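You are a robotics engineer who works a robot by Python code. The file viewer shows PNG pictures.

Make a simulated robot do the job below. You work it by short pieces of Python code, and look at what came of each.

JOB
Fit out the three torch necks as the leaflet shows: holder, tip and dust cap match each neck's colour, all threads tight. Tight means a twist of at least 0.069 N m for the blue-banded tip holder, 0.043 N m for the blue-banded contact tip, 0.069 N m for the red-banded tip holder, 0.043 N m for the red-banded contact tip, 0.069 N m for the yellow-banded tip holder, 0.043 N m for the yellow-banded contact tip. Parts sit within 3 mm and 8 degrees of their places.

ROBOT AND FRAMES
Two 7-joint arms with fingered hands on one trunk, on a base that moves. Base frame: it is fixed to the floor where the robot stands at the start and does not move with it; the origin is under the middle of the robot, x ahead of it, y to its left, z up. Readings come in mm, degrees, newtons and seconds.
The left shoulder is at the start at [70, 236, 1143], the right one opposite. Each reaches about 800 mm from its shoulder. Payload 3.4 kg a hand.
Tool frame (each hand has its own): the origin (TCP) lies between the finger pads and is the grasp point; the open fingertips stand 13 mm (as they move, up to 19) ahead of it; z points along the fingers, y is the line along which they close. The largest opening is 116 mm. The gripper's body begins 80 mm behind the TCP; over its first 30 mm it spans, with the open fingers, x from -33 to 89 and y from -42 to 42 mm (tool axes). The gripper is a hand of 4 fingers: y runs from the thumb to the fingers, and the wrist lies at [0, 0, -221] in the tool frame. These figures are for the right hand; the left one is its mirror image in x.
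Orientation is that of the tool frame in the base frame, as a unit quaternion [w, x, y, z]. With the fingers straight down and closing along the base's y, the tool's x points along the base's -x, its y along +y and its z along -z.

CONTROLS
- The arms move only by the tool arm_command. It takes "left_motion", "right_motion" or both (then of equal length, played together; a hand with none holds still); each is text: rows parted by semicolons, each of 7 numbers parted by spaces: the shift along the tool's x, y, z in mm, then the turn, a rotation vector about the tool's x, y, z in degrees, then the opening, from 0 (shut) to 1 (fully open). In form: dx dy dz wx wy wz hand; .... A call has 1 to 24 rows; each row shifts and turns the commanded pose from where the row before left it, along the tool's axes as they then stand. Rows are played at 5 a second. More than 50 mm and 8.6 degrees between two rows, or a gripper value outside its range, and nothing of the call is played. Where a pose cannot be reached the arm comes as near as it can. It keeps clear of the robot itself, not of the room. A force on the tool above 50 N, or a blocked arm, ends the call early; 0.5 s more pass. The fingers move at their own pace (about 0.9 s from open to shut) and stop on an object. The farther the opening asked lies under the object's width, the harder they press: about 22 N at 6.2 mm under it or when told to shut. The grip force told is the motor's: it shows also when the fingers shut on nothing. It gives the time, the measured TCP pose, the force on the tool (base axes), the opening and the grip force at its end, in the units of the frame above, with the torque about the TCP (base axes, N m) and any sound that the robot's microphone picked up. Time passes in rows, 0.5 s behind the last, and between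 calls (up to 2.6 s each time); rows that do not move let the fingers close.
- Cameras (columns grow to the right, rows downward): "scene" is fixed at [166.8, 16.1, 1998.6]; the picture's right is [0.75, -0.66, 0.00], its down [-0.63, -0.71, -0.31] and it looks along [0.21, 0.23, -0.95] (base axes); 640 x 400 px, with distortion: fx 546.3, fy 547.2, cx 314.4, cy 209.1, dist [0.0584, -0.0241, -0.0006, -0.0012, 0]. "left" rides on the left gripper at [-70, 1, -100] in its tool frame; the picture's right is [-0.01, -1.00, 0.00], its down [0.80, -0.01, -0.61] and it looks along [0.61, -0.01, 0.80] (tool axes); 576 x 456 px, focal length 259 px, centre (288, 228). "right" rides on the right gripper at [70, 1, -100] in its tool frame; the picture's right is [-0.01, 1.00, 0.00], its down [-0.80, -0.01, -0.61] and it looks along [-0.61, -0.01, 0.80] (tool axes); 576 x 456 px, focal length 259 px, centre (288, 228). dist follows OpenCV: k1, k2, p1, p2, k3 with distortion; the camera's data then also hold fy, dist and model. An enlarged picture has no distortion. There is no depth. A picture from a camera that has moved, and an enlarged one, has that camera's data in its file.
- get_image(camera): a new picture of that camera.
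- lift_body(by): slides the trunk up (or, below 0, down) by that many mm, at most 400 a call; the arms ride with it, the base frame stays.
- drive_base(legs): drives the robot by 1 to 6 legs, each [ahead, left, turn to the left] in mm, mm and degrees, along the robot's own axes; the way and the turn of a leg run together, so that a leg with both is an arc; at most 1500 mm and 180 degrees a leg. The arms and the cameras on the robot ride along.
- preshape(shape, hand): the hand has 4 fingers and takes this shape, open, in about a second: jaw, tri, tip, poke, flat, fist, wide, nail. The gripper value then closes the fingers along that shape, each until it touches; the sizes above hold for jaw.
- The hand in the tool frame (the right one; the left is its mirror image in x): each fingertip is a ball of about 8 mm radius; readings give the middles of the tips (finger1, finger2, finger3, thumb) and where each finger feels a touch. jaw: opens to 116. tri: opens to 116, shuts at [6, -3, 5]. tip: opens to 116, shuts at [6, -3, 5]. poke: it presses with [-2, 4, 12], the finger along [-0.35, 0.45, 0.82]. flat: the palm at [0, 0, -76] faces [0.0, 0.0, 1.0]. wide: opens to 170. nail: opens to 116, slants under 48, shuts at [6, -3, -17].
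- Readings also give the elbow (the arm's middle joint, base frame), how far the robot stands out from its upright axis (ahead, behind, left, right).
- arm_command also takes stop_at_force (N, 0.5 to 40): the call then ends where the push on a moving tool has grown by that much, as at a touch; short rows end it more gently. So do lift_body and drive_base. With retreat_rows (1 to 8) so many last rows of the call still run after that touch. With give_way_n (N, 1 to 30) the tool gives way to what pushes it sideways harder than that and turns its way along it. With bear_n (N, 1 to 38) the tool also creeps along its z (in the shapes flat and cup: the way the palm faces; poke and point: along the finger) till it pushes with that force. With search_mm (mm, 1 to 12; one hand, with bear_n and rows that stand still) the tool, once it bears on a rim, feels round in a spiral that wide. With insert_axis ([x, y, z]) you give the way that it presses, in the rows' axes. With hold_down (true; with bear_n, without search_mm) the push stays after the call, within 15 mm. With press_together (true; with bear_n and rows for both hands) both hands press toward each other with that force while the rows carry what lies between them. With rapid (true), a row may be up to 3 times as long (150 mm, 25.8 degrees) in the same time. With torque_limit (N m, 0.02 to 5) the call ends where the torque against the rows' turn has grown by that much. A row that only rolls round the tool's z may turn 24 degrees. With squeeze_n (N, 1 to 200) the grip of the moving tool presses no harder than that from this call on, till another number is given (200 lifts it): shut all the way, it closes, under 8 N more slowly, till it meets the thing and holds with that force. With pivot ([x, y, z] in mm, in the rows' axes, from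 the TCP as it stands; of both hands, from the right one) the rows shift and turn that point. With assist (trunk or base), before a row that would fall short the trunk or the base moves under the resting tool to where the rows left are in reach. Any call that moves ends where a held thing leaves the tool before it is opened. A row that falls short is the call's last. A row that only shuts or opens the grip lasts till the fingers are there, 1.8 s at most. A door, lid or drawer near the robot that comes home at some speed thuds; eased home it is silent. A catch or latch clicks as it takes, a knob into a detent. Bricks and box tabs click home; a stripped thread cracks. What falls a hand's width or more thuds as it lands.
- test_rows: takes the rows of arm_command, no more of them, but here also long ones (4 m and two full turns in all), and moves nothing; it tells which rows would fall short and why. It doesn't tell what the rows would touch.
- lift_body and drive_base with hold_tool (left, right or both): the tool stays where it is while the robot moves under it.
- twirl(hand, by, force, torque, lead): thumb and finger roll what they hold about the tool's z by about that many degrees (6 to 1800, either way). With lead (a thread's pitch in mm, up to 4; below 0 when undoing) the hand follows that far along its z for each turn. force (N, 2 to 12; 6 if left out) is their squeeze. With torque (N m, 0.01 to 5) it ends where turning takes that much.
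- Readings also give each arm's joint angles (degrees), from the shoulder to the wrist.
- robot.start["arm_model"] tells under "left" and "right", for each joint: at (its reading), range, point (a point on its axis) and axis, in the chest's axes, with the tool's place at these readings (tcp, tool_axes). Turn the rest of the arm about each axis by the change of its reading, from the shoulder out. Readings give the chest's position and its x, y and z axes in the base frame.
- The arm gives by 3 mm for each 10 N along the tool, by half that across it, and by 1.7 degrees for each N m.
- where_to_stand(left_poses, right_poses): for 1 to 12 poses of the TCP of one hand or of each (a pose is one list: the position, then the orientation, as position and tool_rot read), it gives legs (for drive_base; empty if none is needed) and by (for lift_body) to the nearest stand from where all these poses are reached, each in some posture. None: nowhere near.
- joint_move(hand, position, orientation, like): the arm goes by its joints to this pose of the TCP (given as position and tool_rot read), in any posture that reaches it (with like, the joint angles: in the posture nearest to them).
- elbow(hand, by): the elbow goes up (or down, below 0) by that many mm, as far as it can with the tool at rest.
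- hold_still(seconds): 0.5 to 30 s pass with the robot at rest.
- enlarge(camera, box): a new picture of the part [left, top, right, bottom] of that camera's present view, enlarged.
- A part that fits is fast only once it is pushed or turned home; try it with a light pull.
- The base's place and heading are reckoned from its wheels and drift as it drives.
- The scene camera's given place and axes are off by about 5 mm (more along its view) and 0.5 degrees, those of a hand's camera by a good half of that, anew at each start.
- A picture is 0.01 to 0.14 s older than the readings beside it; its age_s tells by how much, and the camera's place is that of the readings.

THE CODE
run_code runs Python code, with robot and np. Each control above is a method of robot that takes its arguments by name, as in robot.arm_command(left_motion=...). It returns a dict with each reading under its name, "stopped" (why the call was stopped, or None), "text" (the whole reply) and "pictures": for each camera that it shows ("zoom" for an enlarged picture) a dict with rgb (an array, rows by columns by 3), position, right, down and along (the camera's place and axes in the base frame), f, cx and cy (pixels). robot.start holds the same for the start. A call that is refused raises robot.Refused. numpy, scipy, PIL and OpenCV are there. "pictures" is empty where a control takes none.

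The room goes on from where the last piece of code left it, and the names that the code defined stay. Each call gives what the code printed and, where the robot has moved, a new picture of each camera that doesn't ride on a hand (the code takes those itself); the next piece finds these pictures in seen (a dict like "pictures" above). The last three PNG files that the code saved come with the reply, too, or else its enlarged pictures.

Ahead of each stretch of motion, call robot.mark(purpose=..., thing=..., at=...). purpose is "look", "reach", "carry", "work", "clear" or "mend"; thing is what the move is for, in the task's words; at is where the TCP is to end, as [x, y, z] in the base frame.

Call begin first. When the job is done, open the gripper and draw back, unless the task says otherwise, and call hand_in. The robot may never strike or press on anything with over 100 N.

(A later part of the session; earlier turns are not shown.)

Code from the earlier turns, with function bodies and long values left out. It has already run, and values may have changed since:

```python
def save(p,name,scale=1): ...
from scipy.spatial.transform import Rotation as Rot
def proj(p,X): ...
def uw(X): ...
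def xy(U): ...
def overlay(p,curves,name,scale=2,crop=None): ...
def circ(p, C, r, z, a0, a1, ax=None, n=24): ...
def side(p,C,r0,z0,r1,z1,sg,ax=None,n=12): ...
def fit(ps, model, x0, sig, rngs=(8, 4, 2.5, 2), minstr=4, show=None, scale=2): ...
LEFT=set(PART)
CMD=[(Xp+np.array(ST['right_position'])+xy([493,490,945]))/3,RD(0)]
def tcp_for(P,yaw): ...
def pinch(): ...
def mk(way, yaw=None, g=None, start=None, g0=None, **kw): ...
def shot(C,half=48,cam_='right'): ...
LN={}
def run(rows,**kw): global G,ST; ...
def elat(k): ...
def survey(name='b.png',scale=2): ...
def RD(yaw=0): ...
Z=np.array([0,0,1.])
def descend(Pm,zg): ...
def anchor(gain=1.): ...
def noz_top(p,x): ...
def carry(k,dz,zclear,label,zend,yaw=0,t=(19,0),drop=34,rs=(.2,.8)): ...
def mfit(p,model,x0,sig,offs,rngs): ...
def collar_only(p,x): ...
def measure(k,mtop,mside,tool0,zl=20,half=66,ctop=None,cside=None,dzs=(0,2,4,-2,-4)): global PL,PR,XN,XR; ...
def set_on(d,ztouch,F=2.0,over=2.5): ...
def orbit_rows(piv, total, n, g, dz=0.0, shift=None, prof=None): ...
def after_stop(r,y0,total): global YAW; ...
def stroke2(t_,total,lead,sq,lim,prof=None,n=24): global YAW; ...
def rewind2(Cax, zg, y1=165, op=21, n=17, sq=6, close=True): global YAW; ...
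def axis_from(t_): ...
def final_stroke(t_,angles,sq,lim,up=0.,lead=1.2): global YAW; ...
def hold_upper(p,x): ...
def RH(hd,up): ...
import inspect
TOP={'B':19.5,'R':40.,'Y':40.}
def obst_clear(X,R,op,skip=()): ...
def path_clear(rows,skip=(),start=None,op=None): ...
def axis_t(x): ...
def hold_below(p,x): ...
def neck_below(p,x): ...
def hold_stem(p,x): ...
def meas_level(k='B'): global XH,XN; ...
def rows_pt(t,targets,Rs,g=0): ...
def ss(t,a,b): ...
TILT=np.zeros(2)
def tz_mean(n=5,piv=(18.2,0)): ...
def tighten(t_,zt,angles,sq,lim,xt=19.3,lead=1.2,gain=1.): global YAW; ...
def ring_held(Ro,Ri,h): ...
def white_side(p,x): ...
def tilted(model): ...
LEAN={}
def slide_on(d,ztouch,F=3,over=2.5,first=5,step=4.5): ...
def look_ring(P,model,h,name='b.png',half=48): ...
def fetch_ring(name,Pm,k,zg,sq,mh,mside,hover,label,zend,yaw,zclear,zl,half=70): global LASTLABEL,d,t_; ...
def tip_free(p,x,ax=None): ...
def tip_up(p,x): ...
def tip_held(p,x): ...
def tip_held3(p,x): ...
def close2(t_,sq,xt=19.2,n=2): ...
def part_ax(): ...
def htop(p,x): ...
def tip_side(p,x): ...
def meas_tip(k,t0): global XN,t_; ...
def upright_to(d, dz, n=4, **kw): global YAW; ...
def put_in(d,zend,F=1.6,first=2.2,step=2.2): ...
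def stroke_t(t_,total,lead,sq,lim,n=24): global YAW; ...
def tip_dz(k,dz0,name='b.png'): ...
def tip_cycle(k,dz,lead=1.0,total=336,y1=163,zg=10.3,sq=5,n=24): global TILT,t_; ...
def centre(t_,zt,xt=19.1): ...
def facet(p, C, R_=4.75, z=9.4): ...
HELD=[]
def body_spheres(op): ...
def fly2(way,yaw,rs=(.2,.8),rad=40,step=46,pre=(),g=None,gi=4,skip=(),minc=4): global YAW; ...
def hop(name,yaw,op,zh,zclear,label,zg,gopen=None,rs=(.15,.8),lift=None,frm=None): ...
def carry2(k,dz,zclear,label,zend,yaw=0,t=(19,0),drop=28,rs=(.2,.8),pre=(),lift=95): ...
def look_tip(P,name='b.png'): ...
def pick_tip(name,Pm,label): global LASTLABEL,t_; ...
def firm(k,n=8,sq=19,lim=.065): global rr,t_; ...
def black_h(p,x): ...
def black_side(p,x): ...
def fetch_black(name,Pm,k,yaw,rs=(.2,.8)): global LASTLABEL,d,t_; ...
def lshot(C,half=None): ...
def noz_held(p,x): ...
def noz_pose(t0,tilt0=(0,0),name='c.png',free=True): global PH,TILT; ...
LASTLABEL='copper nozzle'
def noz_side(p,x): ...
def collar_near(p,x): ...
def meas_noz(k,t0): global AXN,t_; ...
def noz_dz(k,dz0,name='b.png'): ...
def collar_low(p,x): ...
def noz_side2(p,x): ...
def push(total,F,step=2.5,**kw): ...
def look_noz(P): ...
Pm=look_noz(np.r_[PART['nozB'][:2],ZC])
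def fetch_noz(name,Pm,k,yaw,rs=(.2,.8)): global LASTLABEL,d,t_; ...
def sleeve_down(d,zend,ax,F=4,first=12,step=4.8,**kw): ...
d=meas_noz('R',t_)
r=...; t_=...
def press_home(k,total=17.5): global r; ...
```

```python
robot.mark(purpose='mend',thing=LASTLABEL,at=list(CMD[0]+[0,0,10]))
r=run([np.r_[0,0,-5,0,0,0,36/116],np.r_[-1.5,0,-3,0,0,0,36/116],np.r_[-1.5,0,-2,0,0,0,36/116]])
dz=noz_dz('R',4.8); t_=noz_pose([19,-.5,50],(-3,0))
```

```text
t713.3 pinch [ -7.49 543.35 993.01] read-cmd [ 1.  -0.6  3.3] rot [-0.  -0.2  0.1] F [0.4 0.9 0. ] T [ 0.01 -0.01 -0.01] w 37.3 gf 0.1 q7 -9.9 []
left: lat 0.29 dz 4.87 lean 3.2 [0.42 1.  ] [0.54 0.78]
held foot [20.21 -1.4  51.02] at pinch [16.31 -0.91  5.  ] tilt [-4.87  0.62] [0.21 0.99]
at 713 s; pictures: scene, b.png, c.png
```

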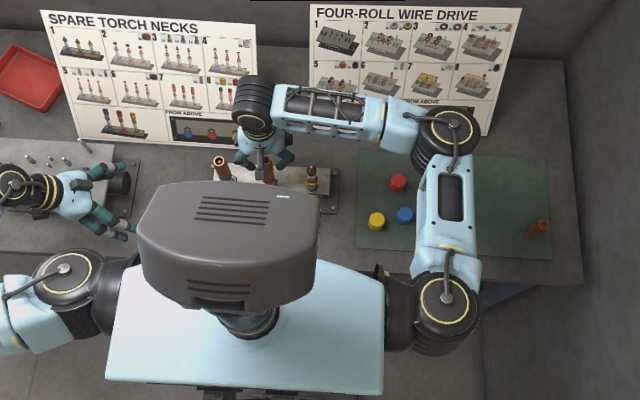

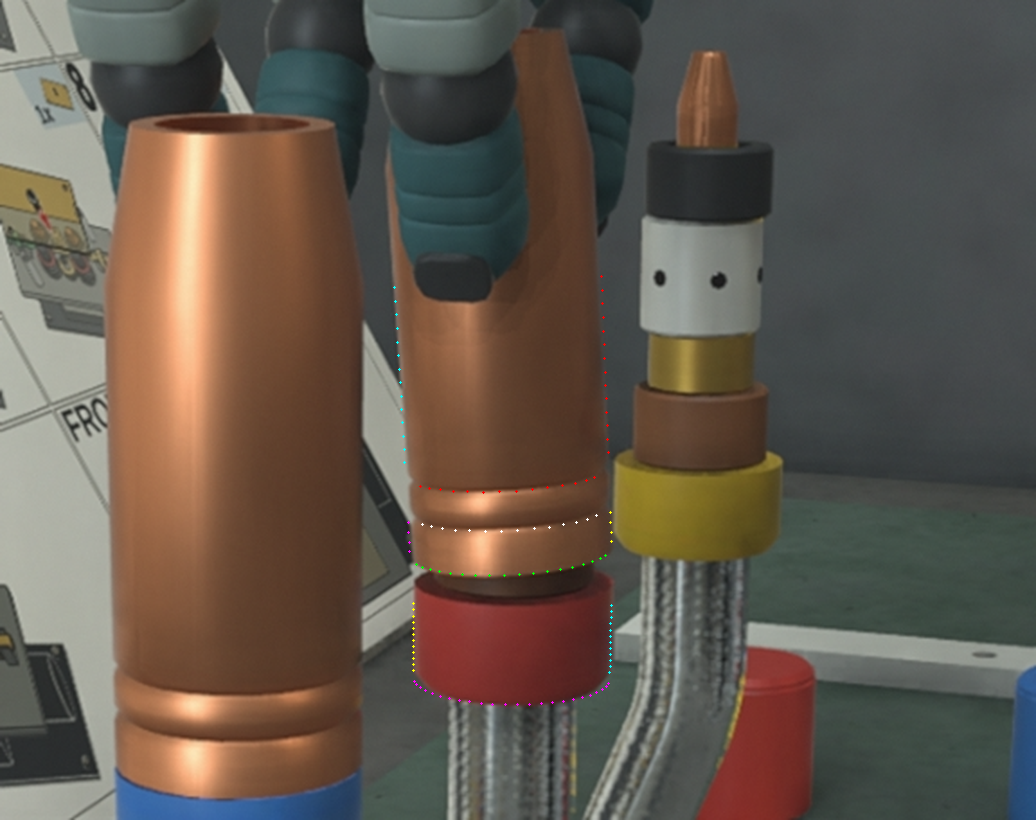

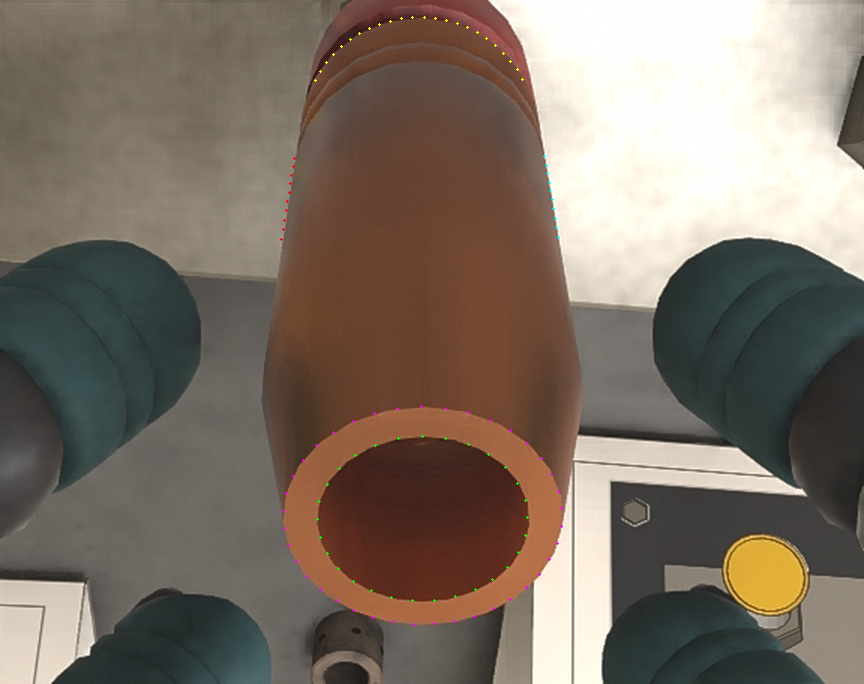

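```python
a=np.r_[np.sin(np.radians(TILT)),-1]; tp=t_+a*(t_[2]-5); Cn=uw(CMD[0]+CMD[1]@tp); Cf=uw(CMD[0]+CMD[1]@t_); print(Cn,Cf)
tgt=np.array([20.,0,5])
rows=rows_pt(tgt,[Cn,Cn],[RD(5)]*2,g=36)+[np.zeros(7)]*3
r=run(rows,squeeze_n=14); print(r['right_fingertips'])
t_=noz_pose([22.8,0,51],(-3.5,0))
sh=xy(np.r_[(Cf-Cn)[:2]*.85,0])
r=run([np.r_[CMD[1].T@sh/2,0,0,0,0]]*2)
dz=noz_dz('R',4.8); t_=noz_pose([20,0,51],(-1,0))
```

```text
[ -6.82 546.11 993.06] [ -6.46 543.3  946.96]
t715.9 pinch [ -6.91 547.11 993.06] read-cmd [0.7 0.  2. ] rot [ 0.1 -0.1  0.1] F [ 0.1  0.  -0.8] T [0.01 0.   0.02] w 15.8 gf 13.7 q7 -11.4 ['right_mean force: [0.18, 0.01, 0.02]', 'right_touch: [[18.8, 14.2, 3.9], -, -, [19.2, -12.9, 4.0]]']
[[18.1, 19.7, 4.0], [-18.8, 5.3, 4.7], [-18.8, -7.0, 4.2], [18.8, -19.7, 4.1]]
held foot [23.52  0.45 50.59] at pinch [20.47  0.51  5.  ] tilt [-3.84  0.08] [0.22 0.89]
t716.8 pinch [ -6.6  544.72 993.06] read-cmd [ 0.6 -0.1  2.9] rot [ 0.1 -0.1  0.1] F [-0.4  0.6  1. ] T [0.01 0.04 0.01] w 14.9 gf 6.5 q7 -10.9 ['right_touch: [[19.4, 13.8, 3.4], -, -, [19.5, -13.1, 4.6]]']
left: lat 0.12 dz 4.71 lean 0.6 [0.46 1.  ] [0.34 0.79]
held foot [20.88  0.43 50.84] at pinch [20.4   0.71  5.  ] tilt [-0.6   0.36] [0.23 0.98]
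at 717 s; pictures: scene, b.png, c.png
```

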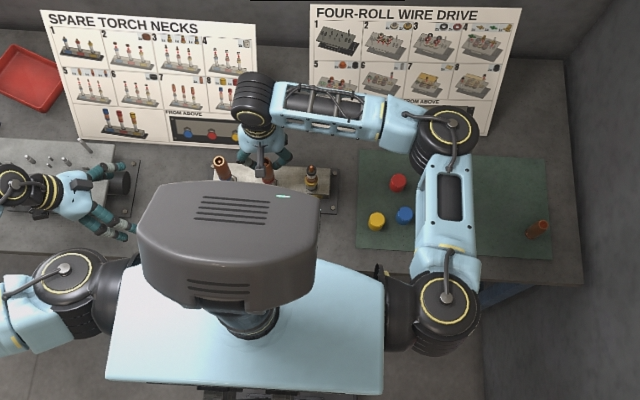

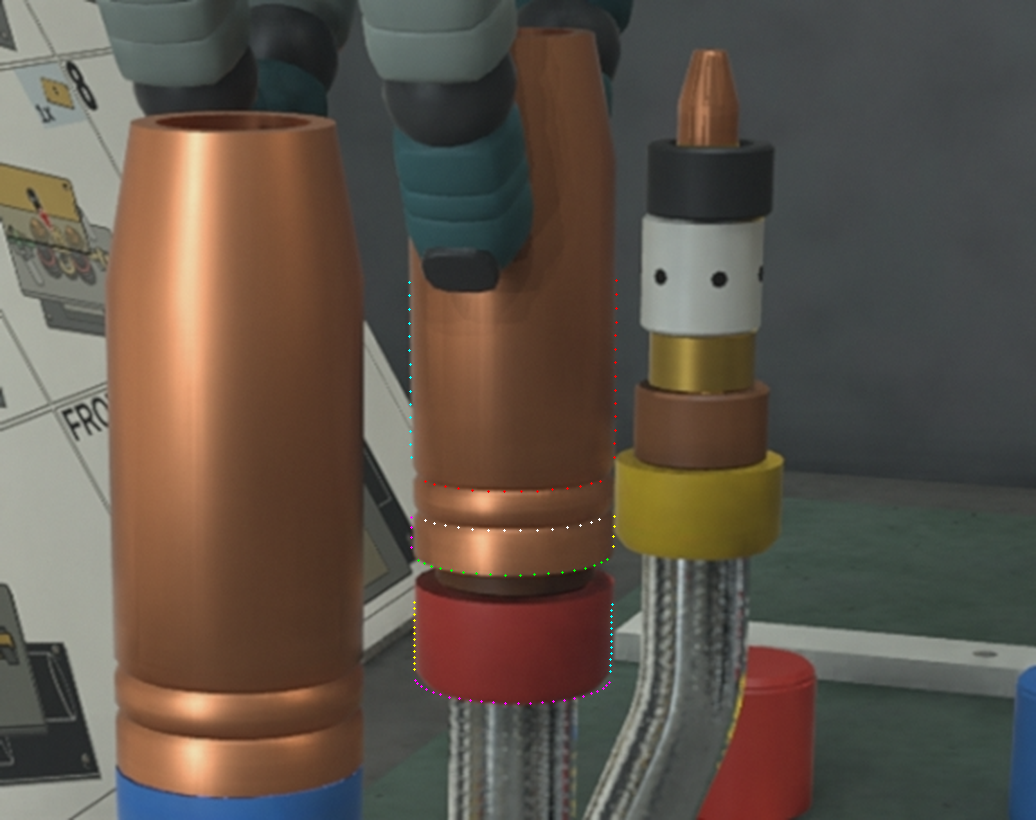

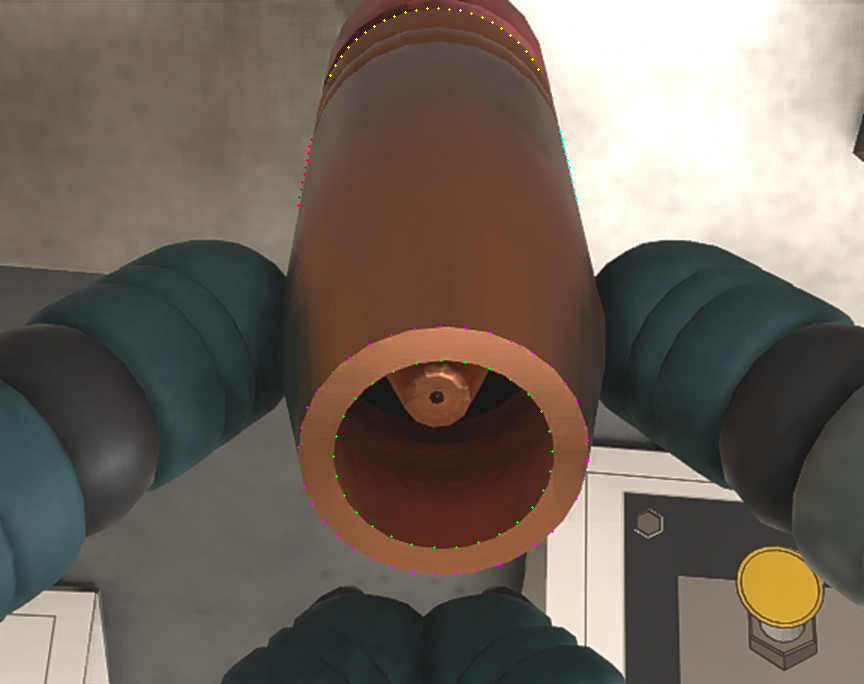

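```python
dz=press_home('R',12.5); t_=noz_pose(t_,tuple(TILT))
```

```text
t718.3 pinch [ -6.6  544.72 980.56] read-cmd [-0.2  0.3  7.8] rot [-0.1 -0.1  0.1] F [ 0.2  3.  12.5] T [-0.26 -0.01  0.01] w 15.6 gf 22.7 q7 -11.5 ['right_touch: [[19.8, 12.6, 2.6], -, -, [20.1, -12.2, 3.4]]']
[[18.4, 18.0, 3.1], [-19.1, 3.6, 4.0], [-18.8, -6.1, 3.9], [19.0, -16.8, 3.2]]
left: lat -0.20 dz 4.00 lean -2.4 [0.47 1.  ] [0.45 0.79]
held foot [20.25  0.08 50.91] at pinch [20.43  1.17  5.  ] tilt [0.23 1.36] [0.72 0.58]
at 718 s; pictures: scene, a.png, c.png
```

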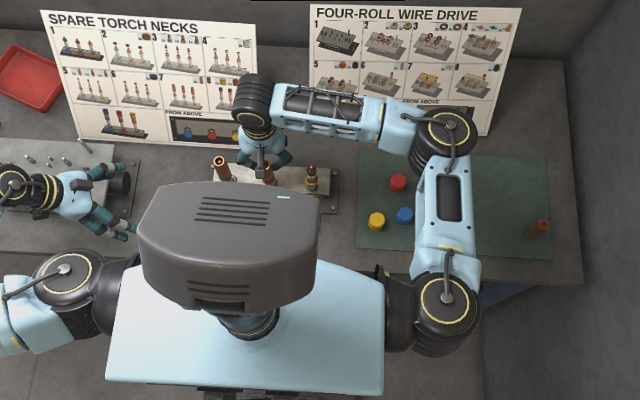

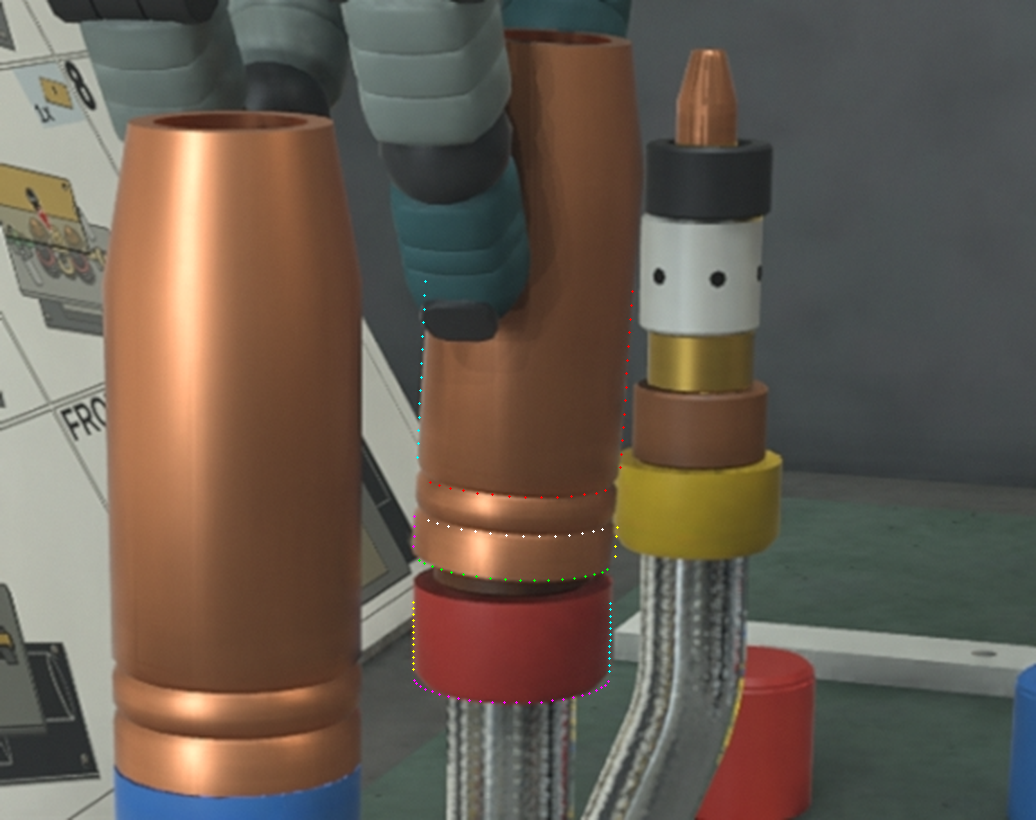

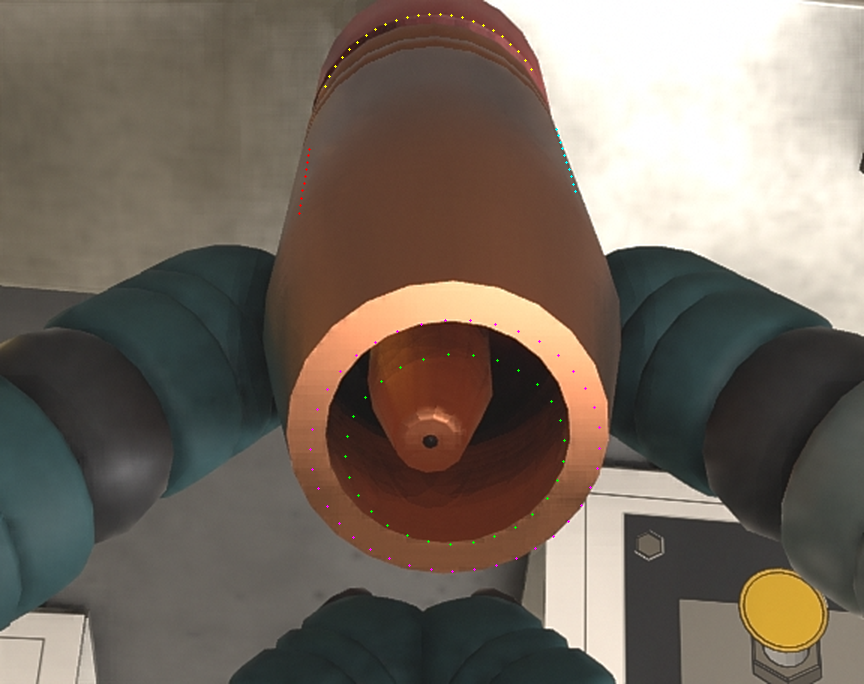

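```python
robot.mark(purpose='mend',thing=LASTLABEL,at=list(CMD[0]+[0,0,7]))
r=run([np.r_[0,0,-3.5,0,0,0,0],np.r_[-.9,0,-2,0,0,0,0],np.r_[-.9,0,0,0,0,0,0]],squeeze_n=9)
dz=noz_dz('R',4.0)
def noz_pose2(name='c.png'):
    best=None
    for t0,tl in [([20,0,46],(0,0)),([20,0,44],(2,0)),([20,0,46],(3,0)),([20,0,48],(0,0)),([19,0,44],(-2,0))]:
        p=shot(CMD[0]+CMD[1]@np.array([19,0,2.]),half=84)
        x,q=fit(p,noz_held,np.r_[CMD[0]+CMD[1]@np.array(t0,float),tl],[2,2,2.5,3,3],rngs=(20,14,8,4,2.5,2)); sc=q[1]**2/(q[0]+.4)
        if best is None or sc>best[0]: best=(sc,x,q)
    _,x,q=best; overlay(p,[proj(p,c_) for c_ in noz_held(p,x)],name,1.5); t=CMD[1].T@(x[:3]-CMD[0]); print('foot',t,'tilt',x[3:],q); return t,x[3:]
t_,TILT=noz_pose2()
```

```text
t719.5 pinch [ -6.76 546.51 986.06] read-cmd [-0.5 -1.2  3.3] rot [ 0.1 -0.3  0.1] F [-0.4 -0.8  2.9] T [-0.06 -0.01 -0.02] w 14.3 gf 8.4 q7 -11.5 ['right_touch: [[20.0, 13.6, 3.1], -, -, [19.5, -11.4, 3.9]]']
left: lat -0.13 dz 4.06 lean -1.9 [0.4 1. ] [0.48 0.83]
foot [22.48  0.1  43.57] tilt [1.44 0.67] [0.36 0.6 ]
at 720 s; pictures: scene, b.png, c.png
```

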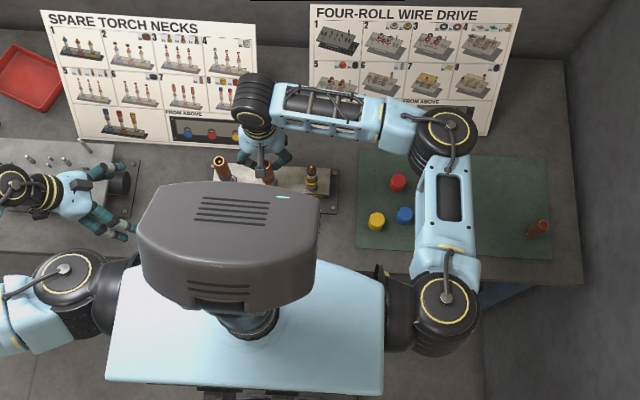

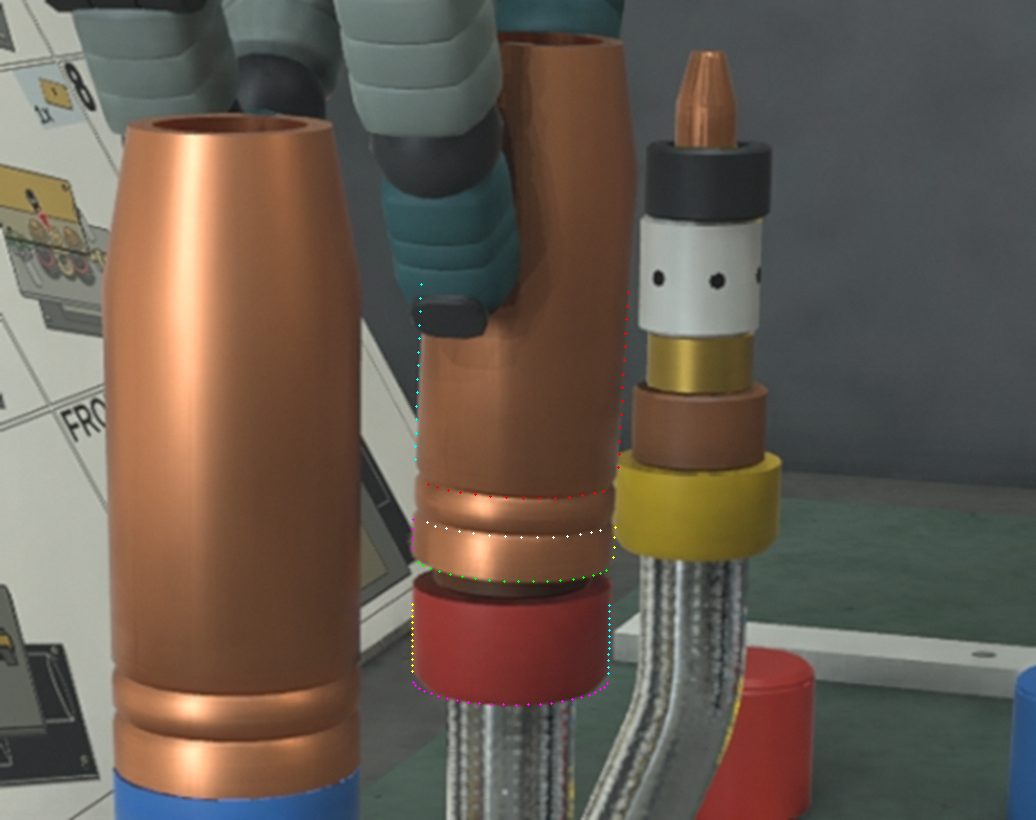

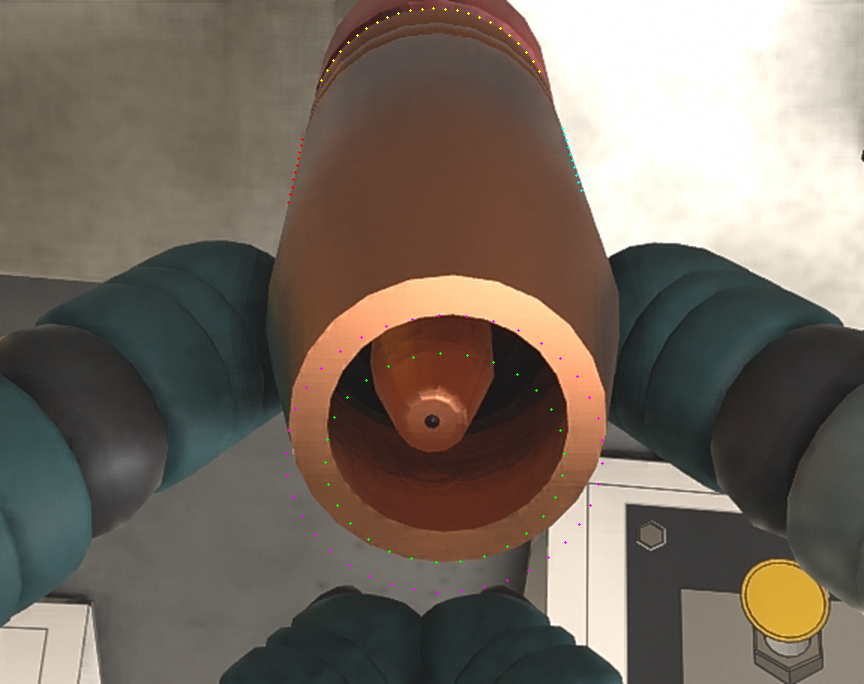

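```python
def rim(p,x): return [circ(p,x[:3],10.3,0,0,360,n=40),circ(p,x[:3],7.8,0,0,360,n=30)]
def tiptop(p,x): return [circ(p,x[:3],.55,0,0,360,n=12),circ(p,x[:3],2.68,-.4,110,250,n=14)]
def find_rim(C0,span=(0,2,4,6,-2,-4),name='c.png',half=70):
    p=shot(xy(C0),half=half)
    x,q=mfit(p,rim,xy(C0),[3,3,2],[CMD[1]@np.array([a_,b_,c_]) for a_ in span for b_ in (0,) for c_ in (0,-2,2)],(14,8,4,2.5,2))
    overlay(p,[proj(p,c_) for c_ in rim(p,x)],name,1.5); print('rim',uw(x),'tool',CMD[1].T@(x-CMD[0]),q); return uw(x),p
Crim,p=find_rim(uw(CMD[0]+CMD[1]@np.array([22,.5,-24.])))
x,q=mfit(p,tiptop,xy(Crim+[0,2,-9]),[3,3,.3],[CMD[1]@np.array([a_,b_,0]) for a_ in np.arange(-2,2.1,.5) for b_ in (-1,-.5,0,.5,1)],(6,4,2.5,2)); Ctip=uw(x); print('tip',Ctip,q)
overlay(p,[proj(p,c_) for c_ in rim(p,xy(Crim))+tiptop(p,x)],'c.png',1.5)
```

```text
rim [  -7.2   539.04 1015.78] tool [ 26.4    1.09 -24.72] [0.88 1.  ]
tip [  -6.56  543.8  1006.8 ] [0.41 1.  ]
at 720 s; pictures: c.png
```

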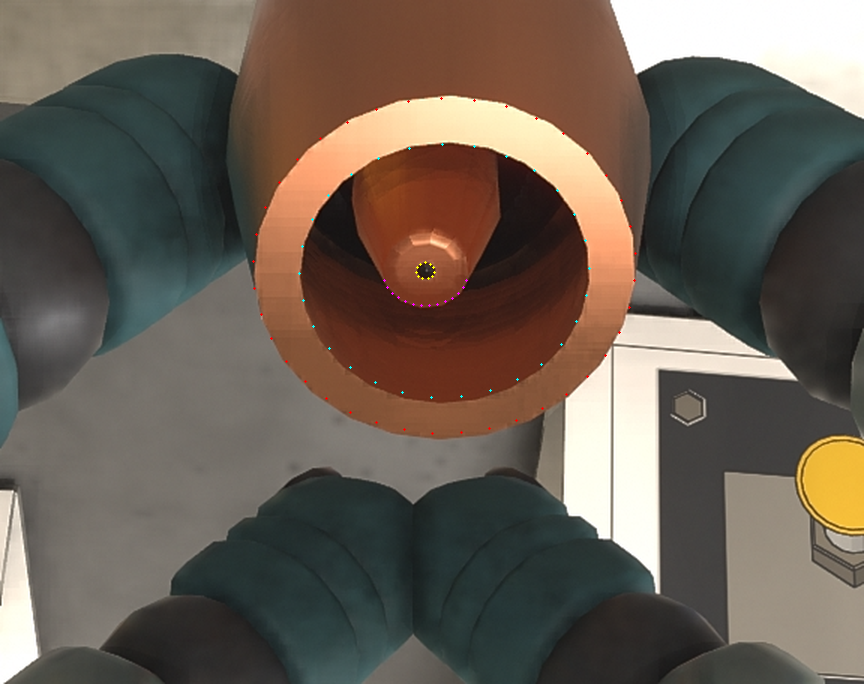

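```python
robot.mark(purpose='mend',thing=LASTLABEL,at=list(tcp_for(Crim+[0,0,7.5],5)))
P0=pinch(); T_=Crim+[0,0,15]
rows=[np.r_[np.zeros(6),36/116]]+mk([np.r_[P0[:2]+(T_[:2]-P0[:2])*.6,P0[2]+22],T_],5,g=36,g0=36,n=4,rad=10)+[np.zeros(7)]*2
r=run(rows,squeeze_n=18); print(r['right_fingertips'])
C2,p=find_rim(Crim,span=(0,1.5,-1.5),name='c.png')
dz=noz_dz('R',4.0)
```

```text
t723.7 pinch [  -7.2   539.04 1030.78] read-cmd [ 0.7 -1.1  3.2] rot [ 0.1 -0.3  0.1] F [-0.6  0.8  0.7] T [ 0.03 -0.01 -0.01] w 0.0 gf 18.2 q7 -9.3 ['right_mean force: [-0.16, 0.09, 0.15]']
[[19.4, 8.5, 2.9], [-19.2, 5.5, 4.7], [-19.2, -5.6, 3.6], [18.7, -1.7, 3.7]]
rim [  -7.76  539.31 1017.16] tool [18.68  0.53 18.62] [0.25 0.44]
left: lat -0.08 dz 4.05 lean -2.0 [0.51 1.  ] [0.41 0.87]
at 724 s; pictures: scene, c.png, b.png
```

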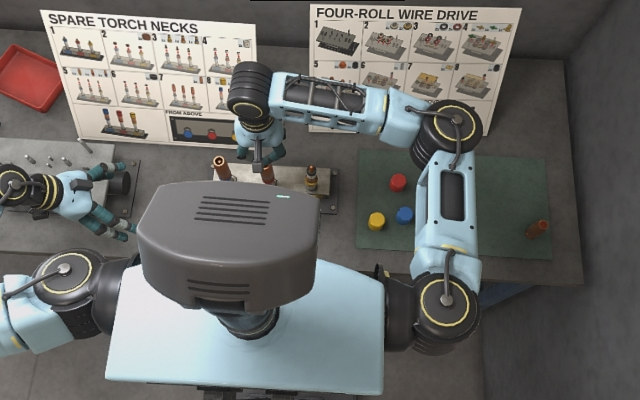

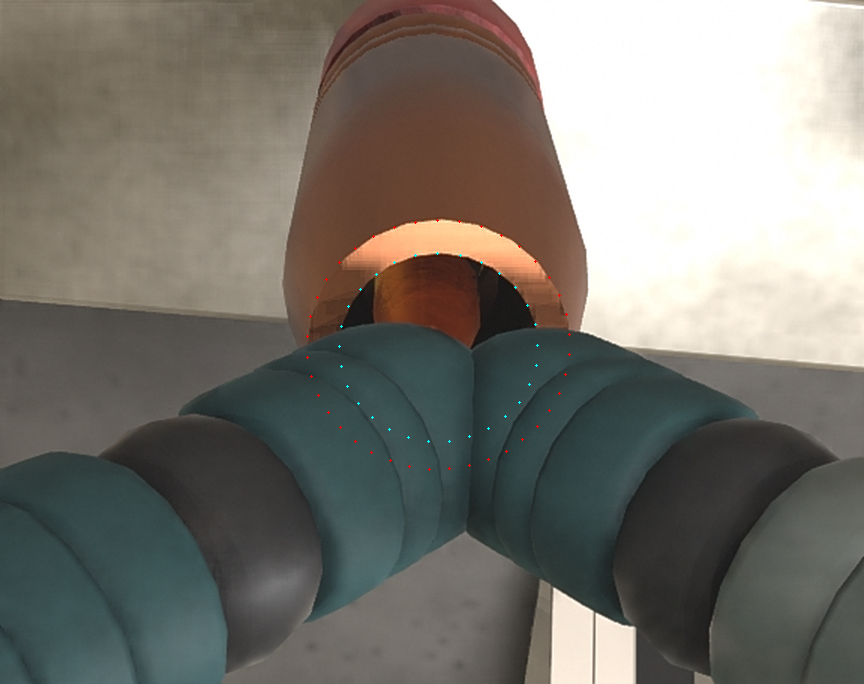

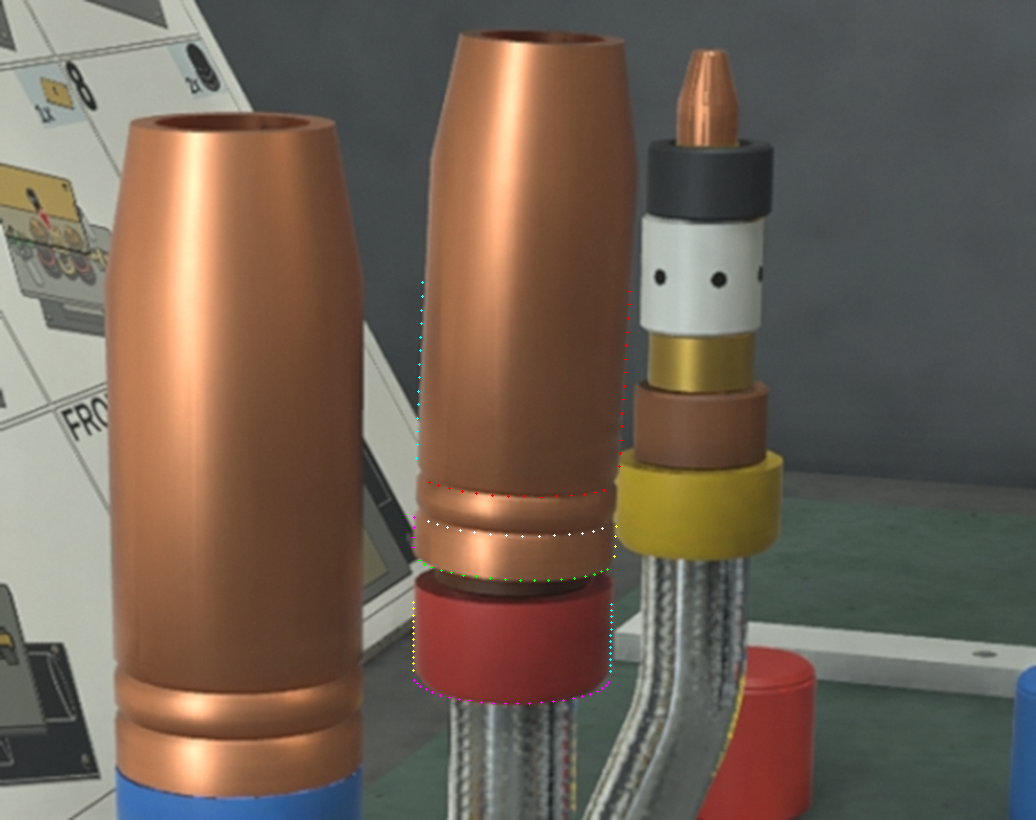

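```python
robot.mark(purpose='work',thing=LASTLABEL,at=list(tcp_for(np.r_[Ctip[:2],1020],5)))
r=run([np.r_[-.3,-2.3,3,0,0,0,0]]+[np.r_[0,0,2.5,0,0,0,0]]*4,stop_at_force=3)
off=np.r_[(Ctip-Crim)[:2]*.95,0]
r=run([np.r_[CMD[1].T@xy(off/3+[0,0,-.6]),0,0,0,0]]*3)
def noz_lean(k,dz0,name='b.png'):
    pl=lshot(LN[k][:3]+[0,0,36],half={'B':72,'R':54,'Y':44}[k]); e=elat(k); eu=uw(e)[:2]
    xl,ql=fit(pl,collar_low,LN[k][:3],[1,1,1.5],rngs=(12,8,6,4,2.5,2)); best=None
    m=lambda p,x: noz_side2(p,x)+[side(p,x[:3],13.4,38,13.4,52,s_,axis_t(x),n=8) for s_ in (1,-1)]+[side(p,x[:3],13.2,54,10.5,68,s_,axis_t(x),n=10) for s_ in (1,-1)]
    for l_ in (-3,-1.5,0,1.5,3):
        xs,qs=fit(pl,m,np.r_[xl[:3]+[0,0,dz0],eu*l_],[1,1,2,4,4],rngs=(6,4,2.5,2)); sc=qs[1]**2/(qs[0]+.4)
        if best is None or sc>best[0]: best=(sc,xs,qs)
    _,xs,qs=best; dl=xs[:3]-xl[:3]; ln=eu@xs[3:]-np.degrees(LEAN[k])
    print('left: lat %.2f dz %.2f lean %.1f'%(e@dl,dl[2],ln),ql,qs)
    overlay(pl,[proj(pl,c_) for c_ in m(pl,xs)+collar_low(pl,xl)],name,1.8); return dl[2],ln
dz,ln=noz_lean('R',4.0)
save(shot(xy(pinch()+[0,0,-20]),half=80),'c.png',1.5)
```

```text
planned end [  -4.94  539.54 1017.78]
t725.5 pinch [  -4.94  539.54 1021.8 ] read-cmd [0.6 0.5 0.8] rot [ 0.1 -0.3  0.1] F [ 0.7  0.3 -0.3] T [-0.01  0.01  0.  ] w 0.0 gf 17.4 q7 -9.9 ["stopped in row 5 (right hand): the force on the tool changed by as much as was asked; the commanded pose now lies on the row's line, as far along as the tool got"]
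t726.6 pinch [  -4.33  544.06 1020.  ] read-cmd [-0.8 -0.3  1.8] rot [ 0.1 -0.1  0.1] F [0.6 0.1 3.4] T [-0.09  0.05  0.04] w 0.0 gf 17.9 q7 -10.7 []
left: lat 0.23 dz 3.60 lean 0.2 [0.44 1.  ] [0.37 0.91]
at 727 s; pictures: scene, b.png, c.png
```

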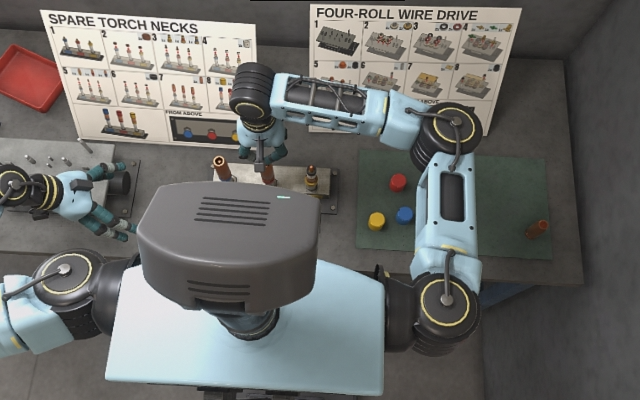

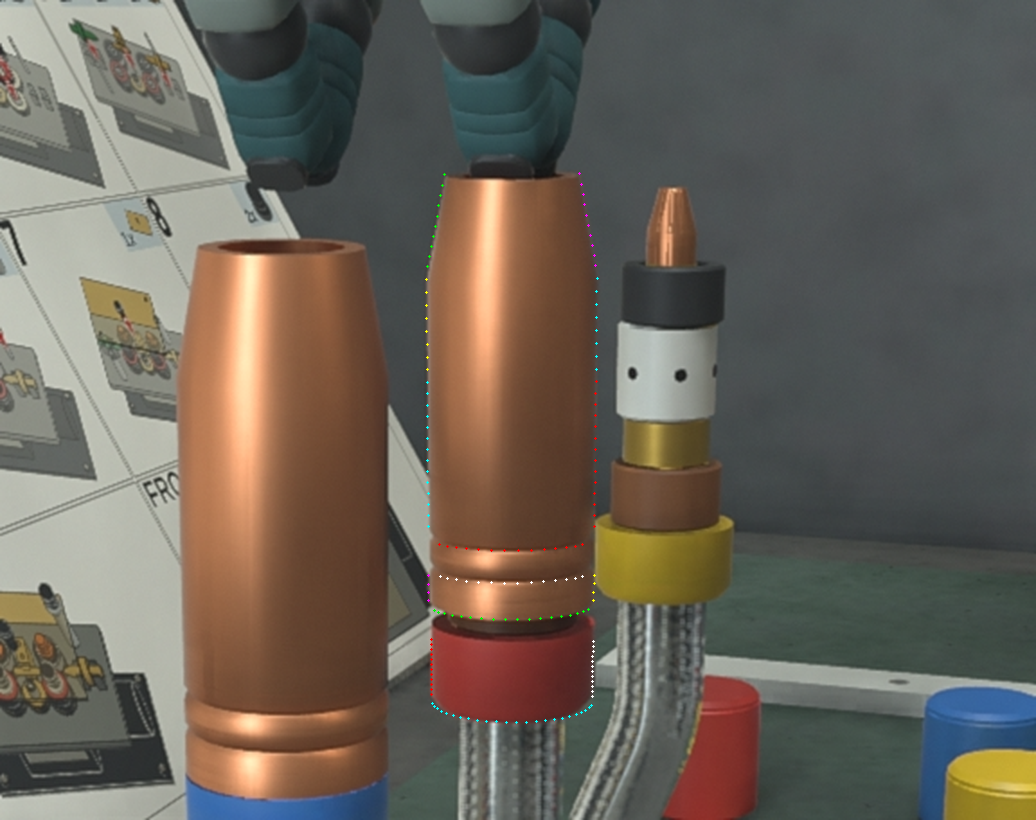

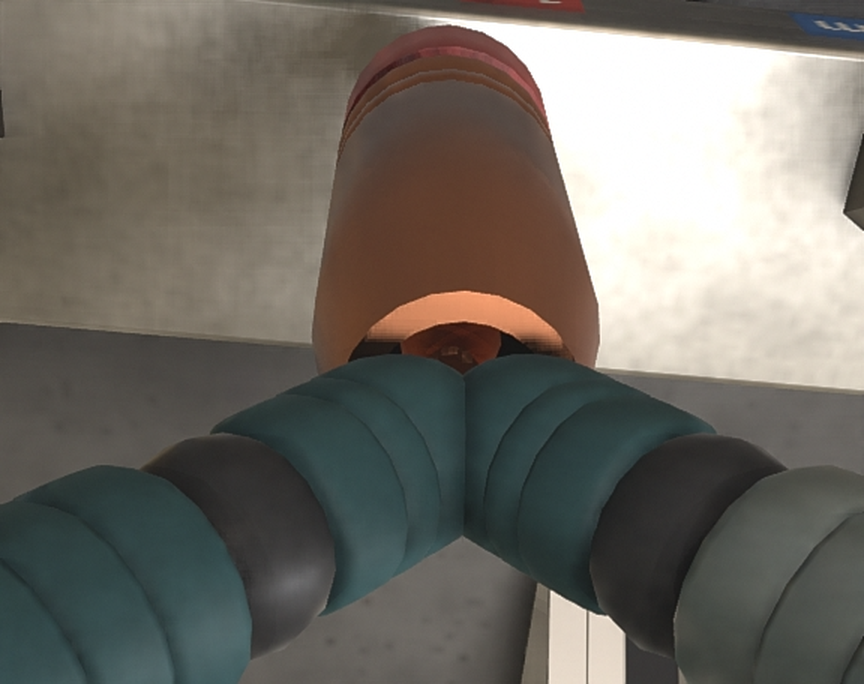

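```python
r=push(13,18,step=2.2); print(r['right_fingertips'])
dz,ln=noz_lean('R',1.2)
```

```text
planned end [  -4.33  544.06 1007.  ]
t728.5 pinch [  -4.33  544.06 1017.69] read-cmd [-0.6 -1.3  0.8] rot [-0.6  0.1  0.1] F [ 0.6 -1.   2.7] T [-0.11  0.01  0.  ] w 0.0 gf 18.2 q7 -11.3 ['heard: snap', "stopped in row 6 (right hand): the force on the tool changed by as much as was asked; the commanded pose now lies on the row's line, as far along as the tool got"]
[[18.3, 6.9, 3.2], [-19.2, 5.5, 4.7], [-19.2, -5.6, 3.6], [18.3, -3.3, 2.2]]
left: lat 0.06 dz 0.32 lean 0.3 [0.38 1.  ] [0.4  0.93]
at 728 s; pictures: scene, b.png
```

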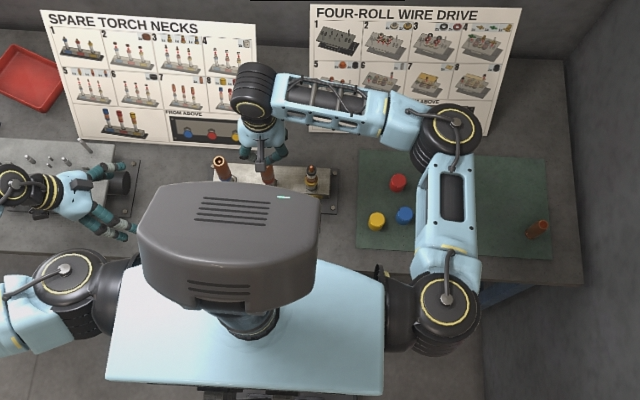

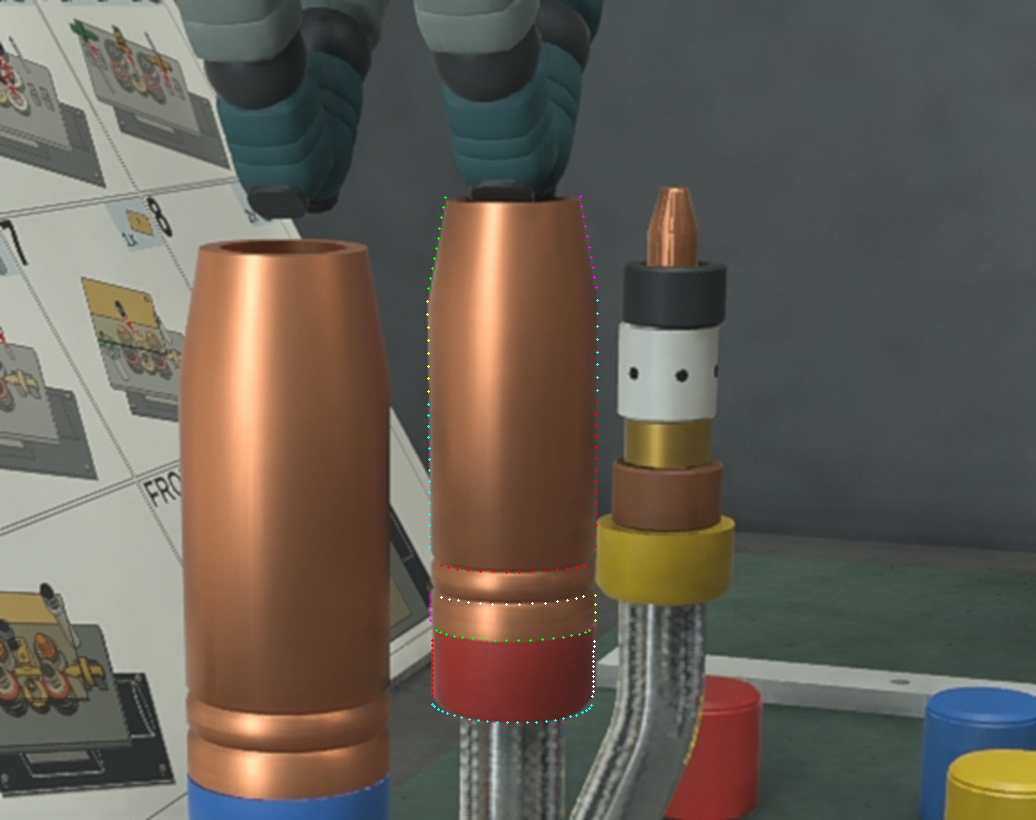

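```python
TOP['R']=69.2
P=hop('nozC',20,40,90,1055,'copper nozzle',46,frm='R',lift=1066)
anchor(); p=survey('a.png',1.2); Pm=look_noz(P)
```

```text
clearance (39.8, 'neckY') rows 17
t733.4 pinch [575.9 485.8 914.2] read-cmd [-0.1 -0.8  1.1] rot [-0.  -0.1 -0.1] F [-0.4  0.4  0.1] T [ 0.02 -0.01 -0.02] w 40.8 gf 0.0 q7 -109.4 []
found [575.53 485.58 824.4 ] [0.33 0.88]
at 733 s; pictures: scene, a.png, c.png
```

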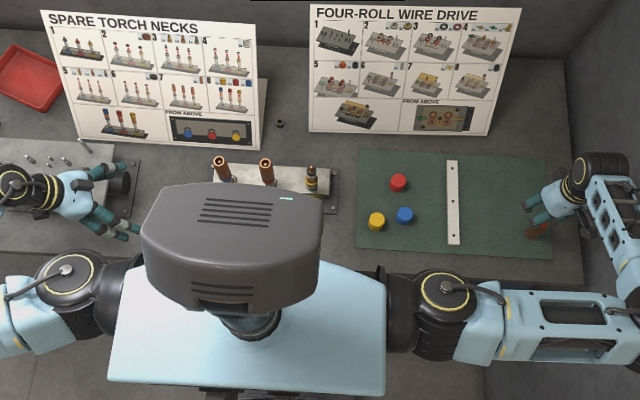

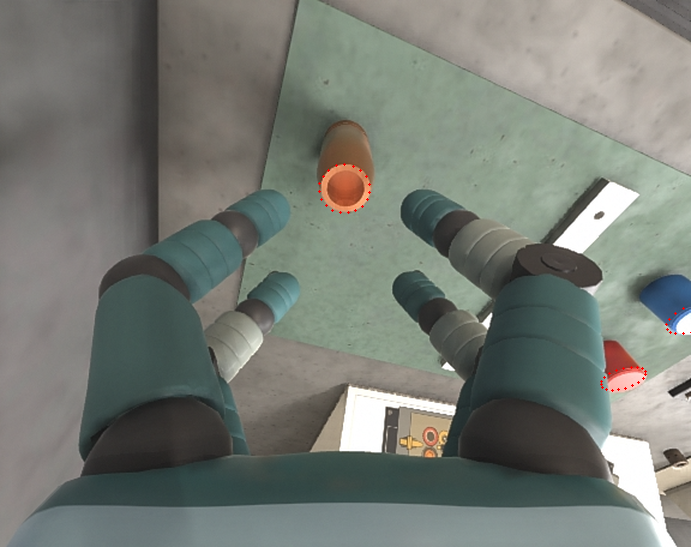

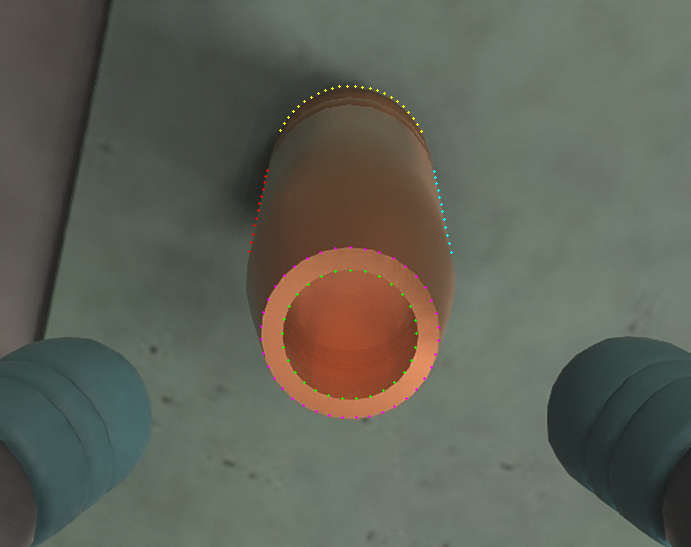

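```python
exec(inspect.getsource(fetch_noz).replace("[np.zeros(7)]*2,squeeze_n=12","[np.zeros(7)]*4,squeeze_n=10"))
fetch_noz('nozC',Pm,'Y',10)
```

```text
t734.7 pinch [576.09 485.79 870.4 ] read-cmd [ 0.2 -0.7  1.9] rot [-0.1 -0.1 -0.1] F [ 0.4 -0.1  0.8] T [-0.01  0.02  0.  ] w 40.8 gf 0.0 q7 -109.6 []
held foot [18.28  0.21 51.55] at pinch [18.28  0.21  5.  ] tilt [0. 0.] [0.25 0.88]
t736.7 pinch [575.81 486.56 870.4 ] read-cmd [-0.5 -1.1  0.5] rot [-0.1 -0.1 -0.1] F [ 0.7 -0.4  0.1] T [ 0.04 -0.03 -0.02] w 18.8 gf 10.2 q7 -109.4 ['right_mean force: [0.07, -0.1, -0.09]', 'right_touch: [[19.4, 14.1, 4.5], -, -, [19.5, -12.1, 3.9]]']
[[19.3, 19.3, 4.4], [-19.0, 5.7, 0.9], [-19.5, -6.3, 0.7], [18.8, -17.9, 4.1]]
held foot [19.2  -0.25 50.42] at pinch [19.27  0.47  5.  ] tilt [0.09 0.91] [0.17 0.93]
   clearance (61.8, 'neckR') rows 17
t741.6 pinch [  84.19  541.67 1061.22] read-cmd [ 0.1 -0.4  1.5] rot [-0.   0.3 -0.1] F [-0.3 -0.6 -0.2] T [0.01 0.   0.01] w 17.0 gf 9.9 q7 -18.8 ['right_touch: [[19.4, 14.1, 3.2], -, -, [18.5, -11.8, 4.6]]']
held foot [19.48  0.7  50.98] at pinch [18.94  0.64  5.  ] tilt [-0.67 -0.08] [0.19 1.  ]
collar [ 83.84 541.94 947.11] [0.34 0.97] | right d [-0.25 -0.87 68.13] lat -0.77 | left lat -1.00 dz 69.12 [0.37 0.94] [0.27 1.  ] | fused [-0.21 -1.09 69.08] | lean right [-0.04  0.67] left 0.7 (right 0.7) fused [-0.05  0.74]
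at 742 s; pictures: scene, c.png, a.png, b.png
```

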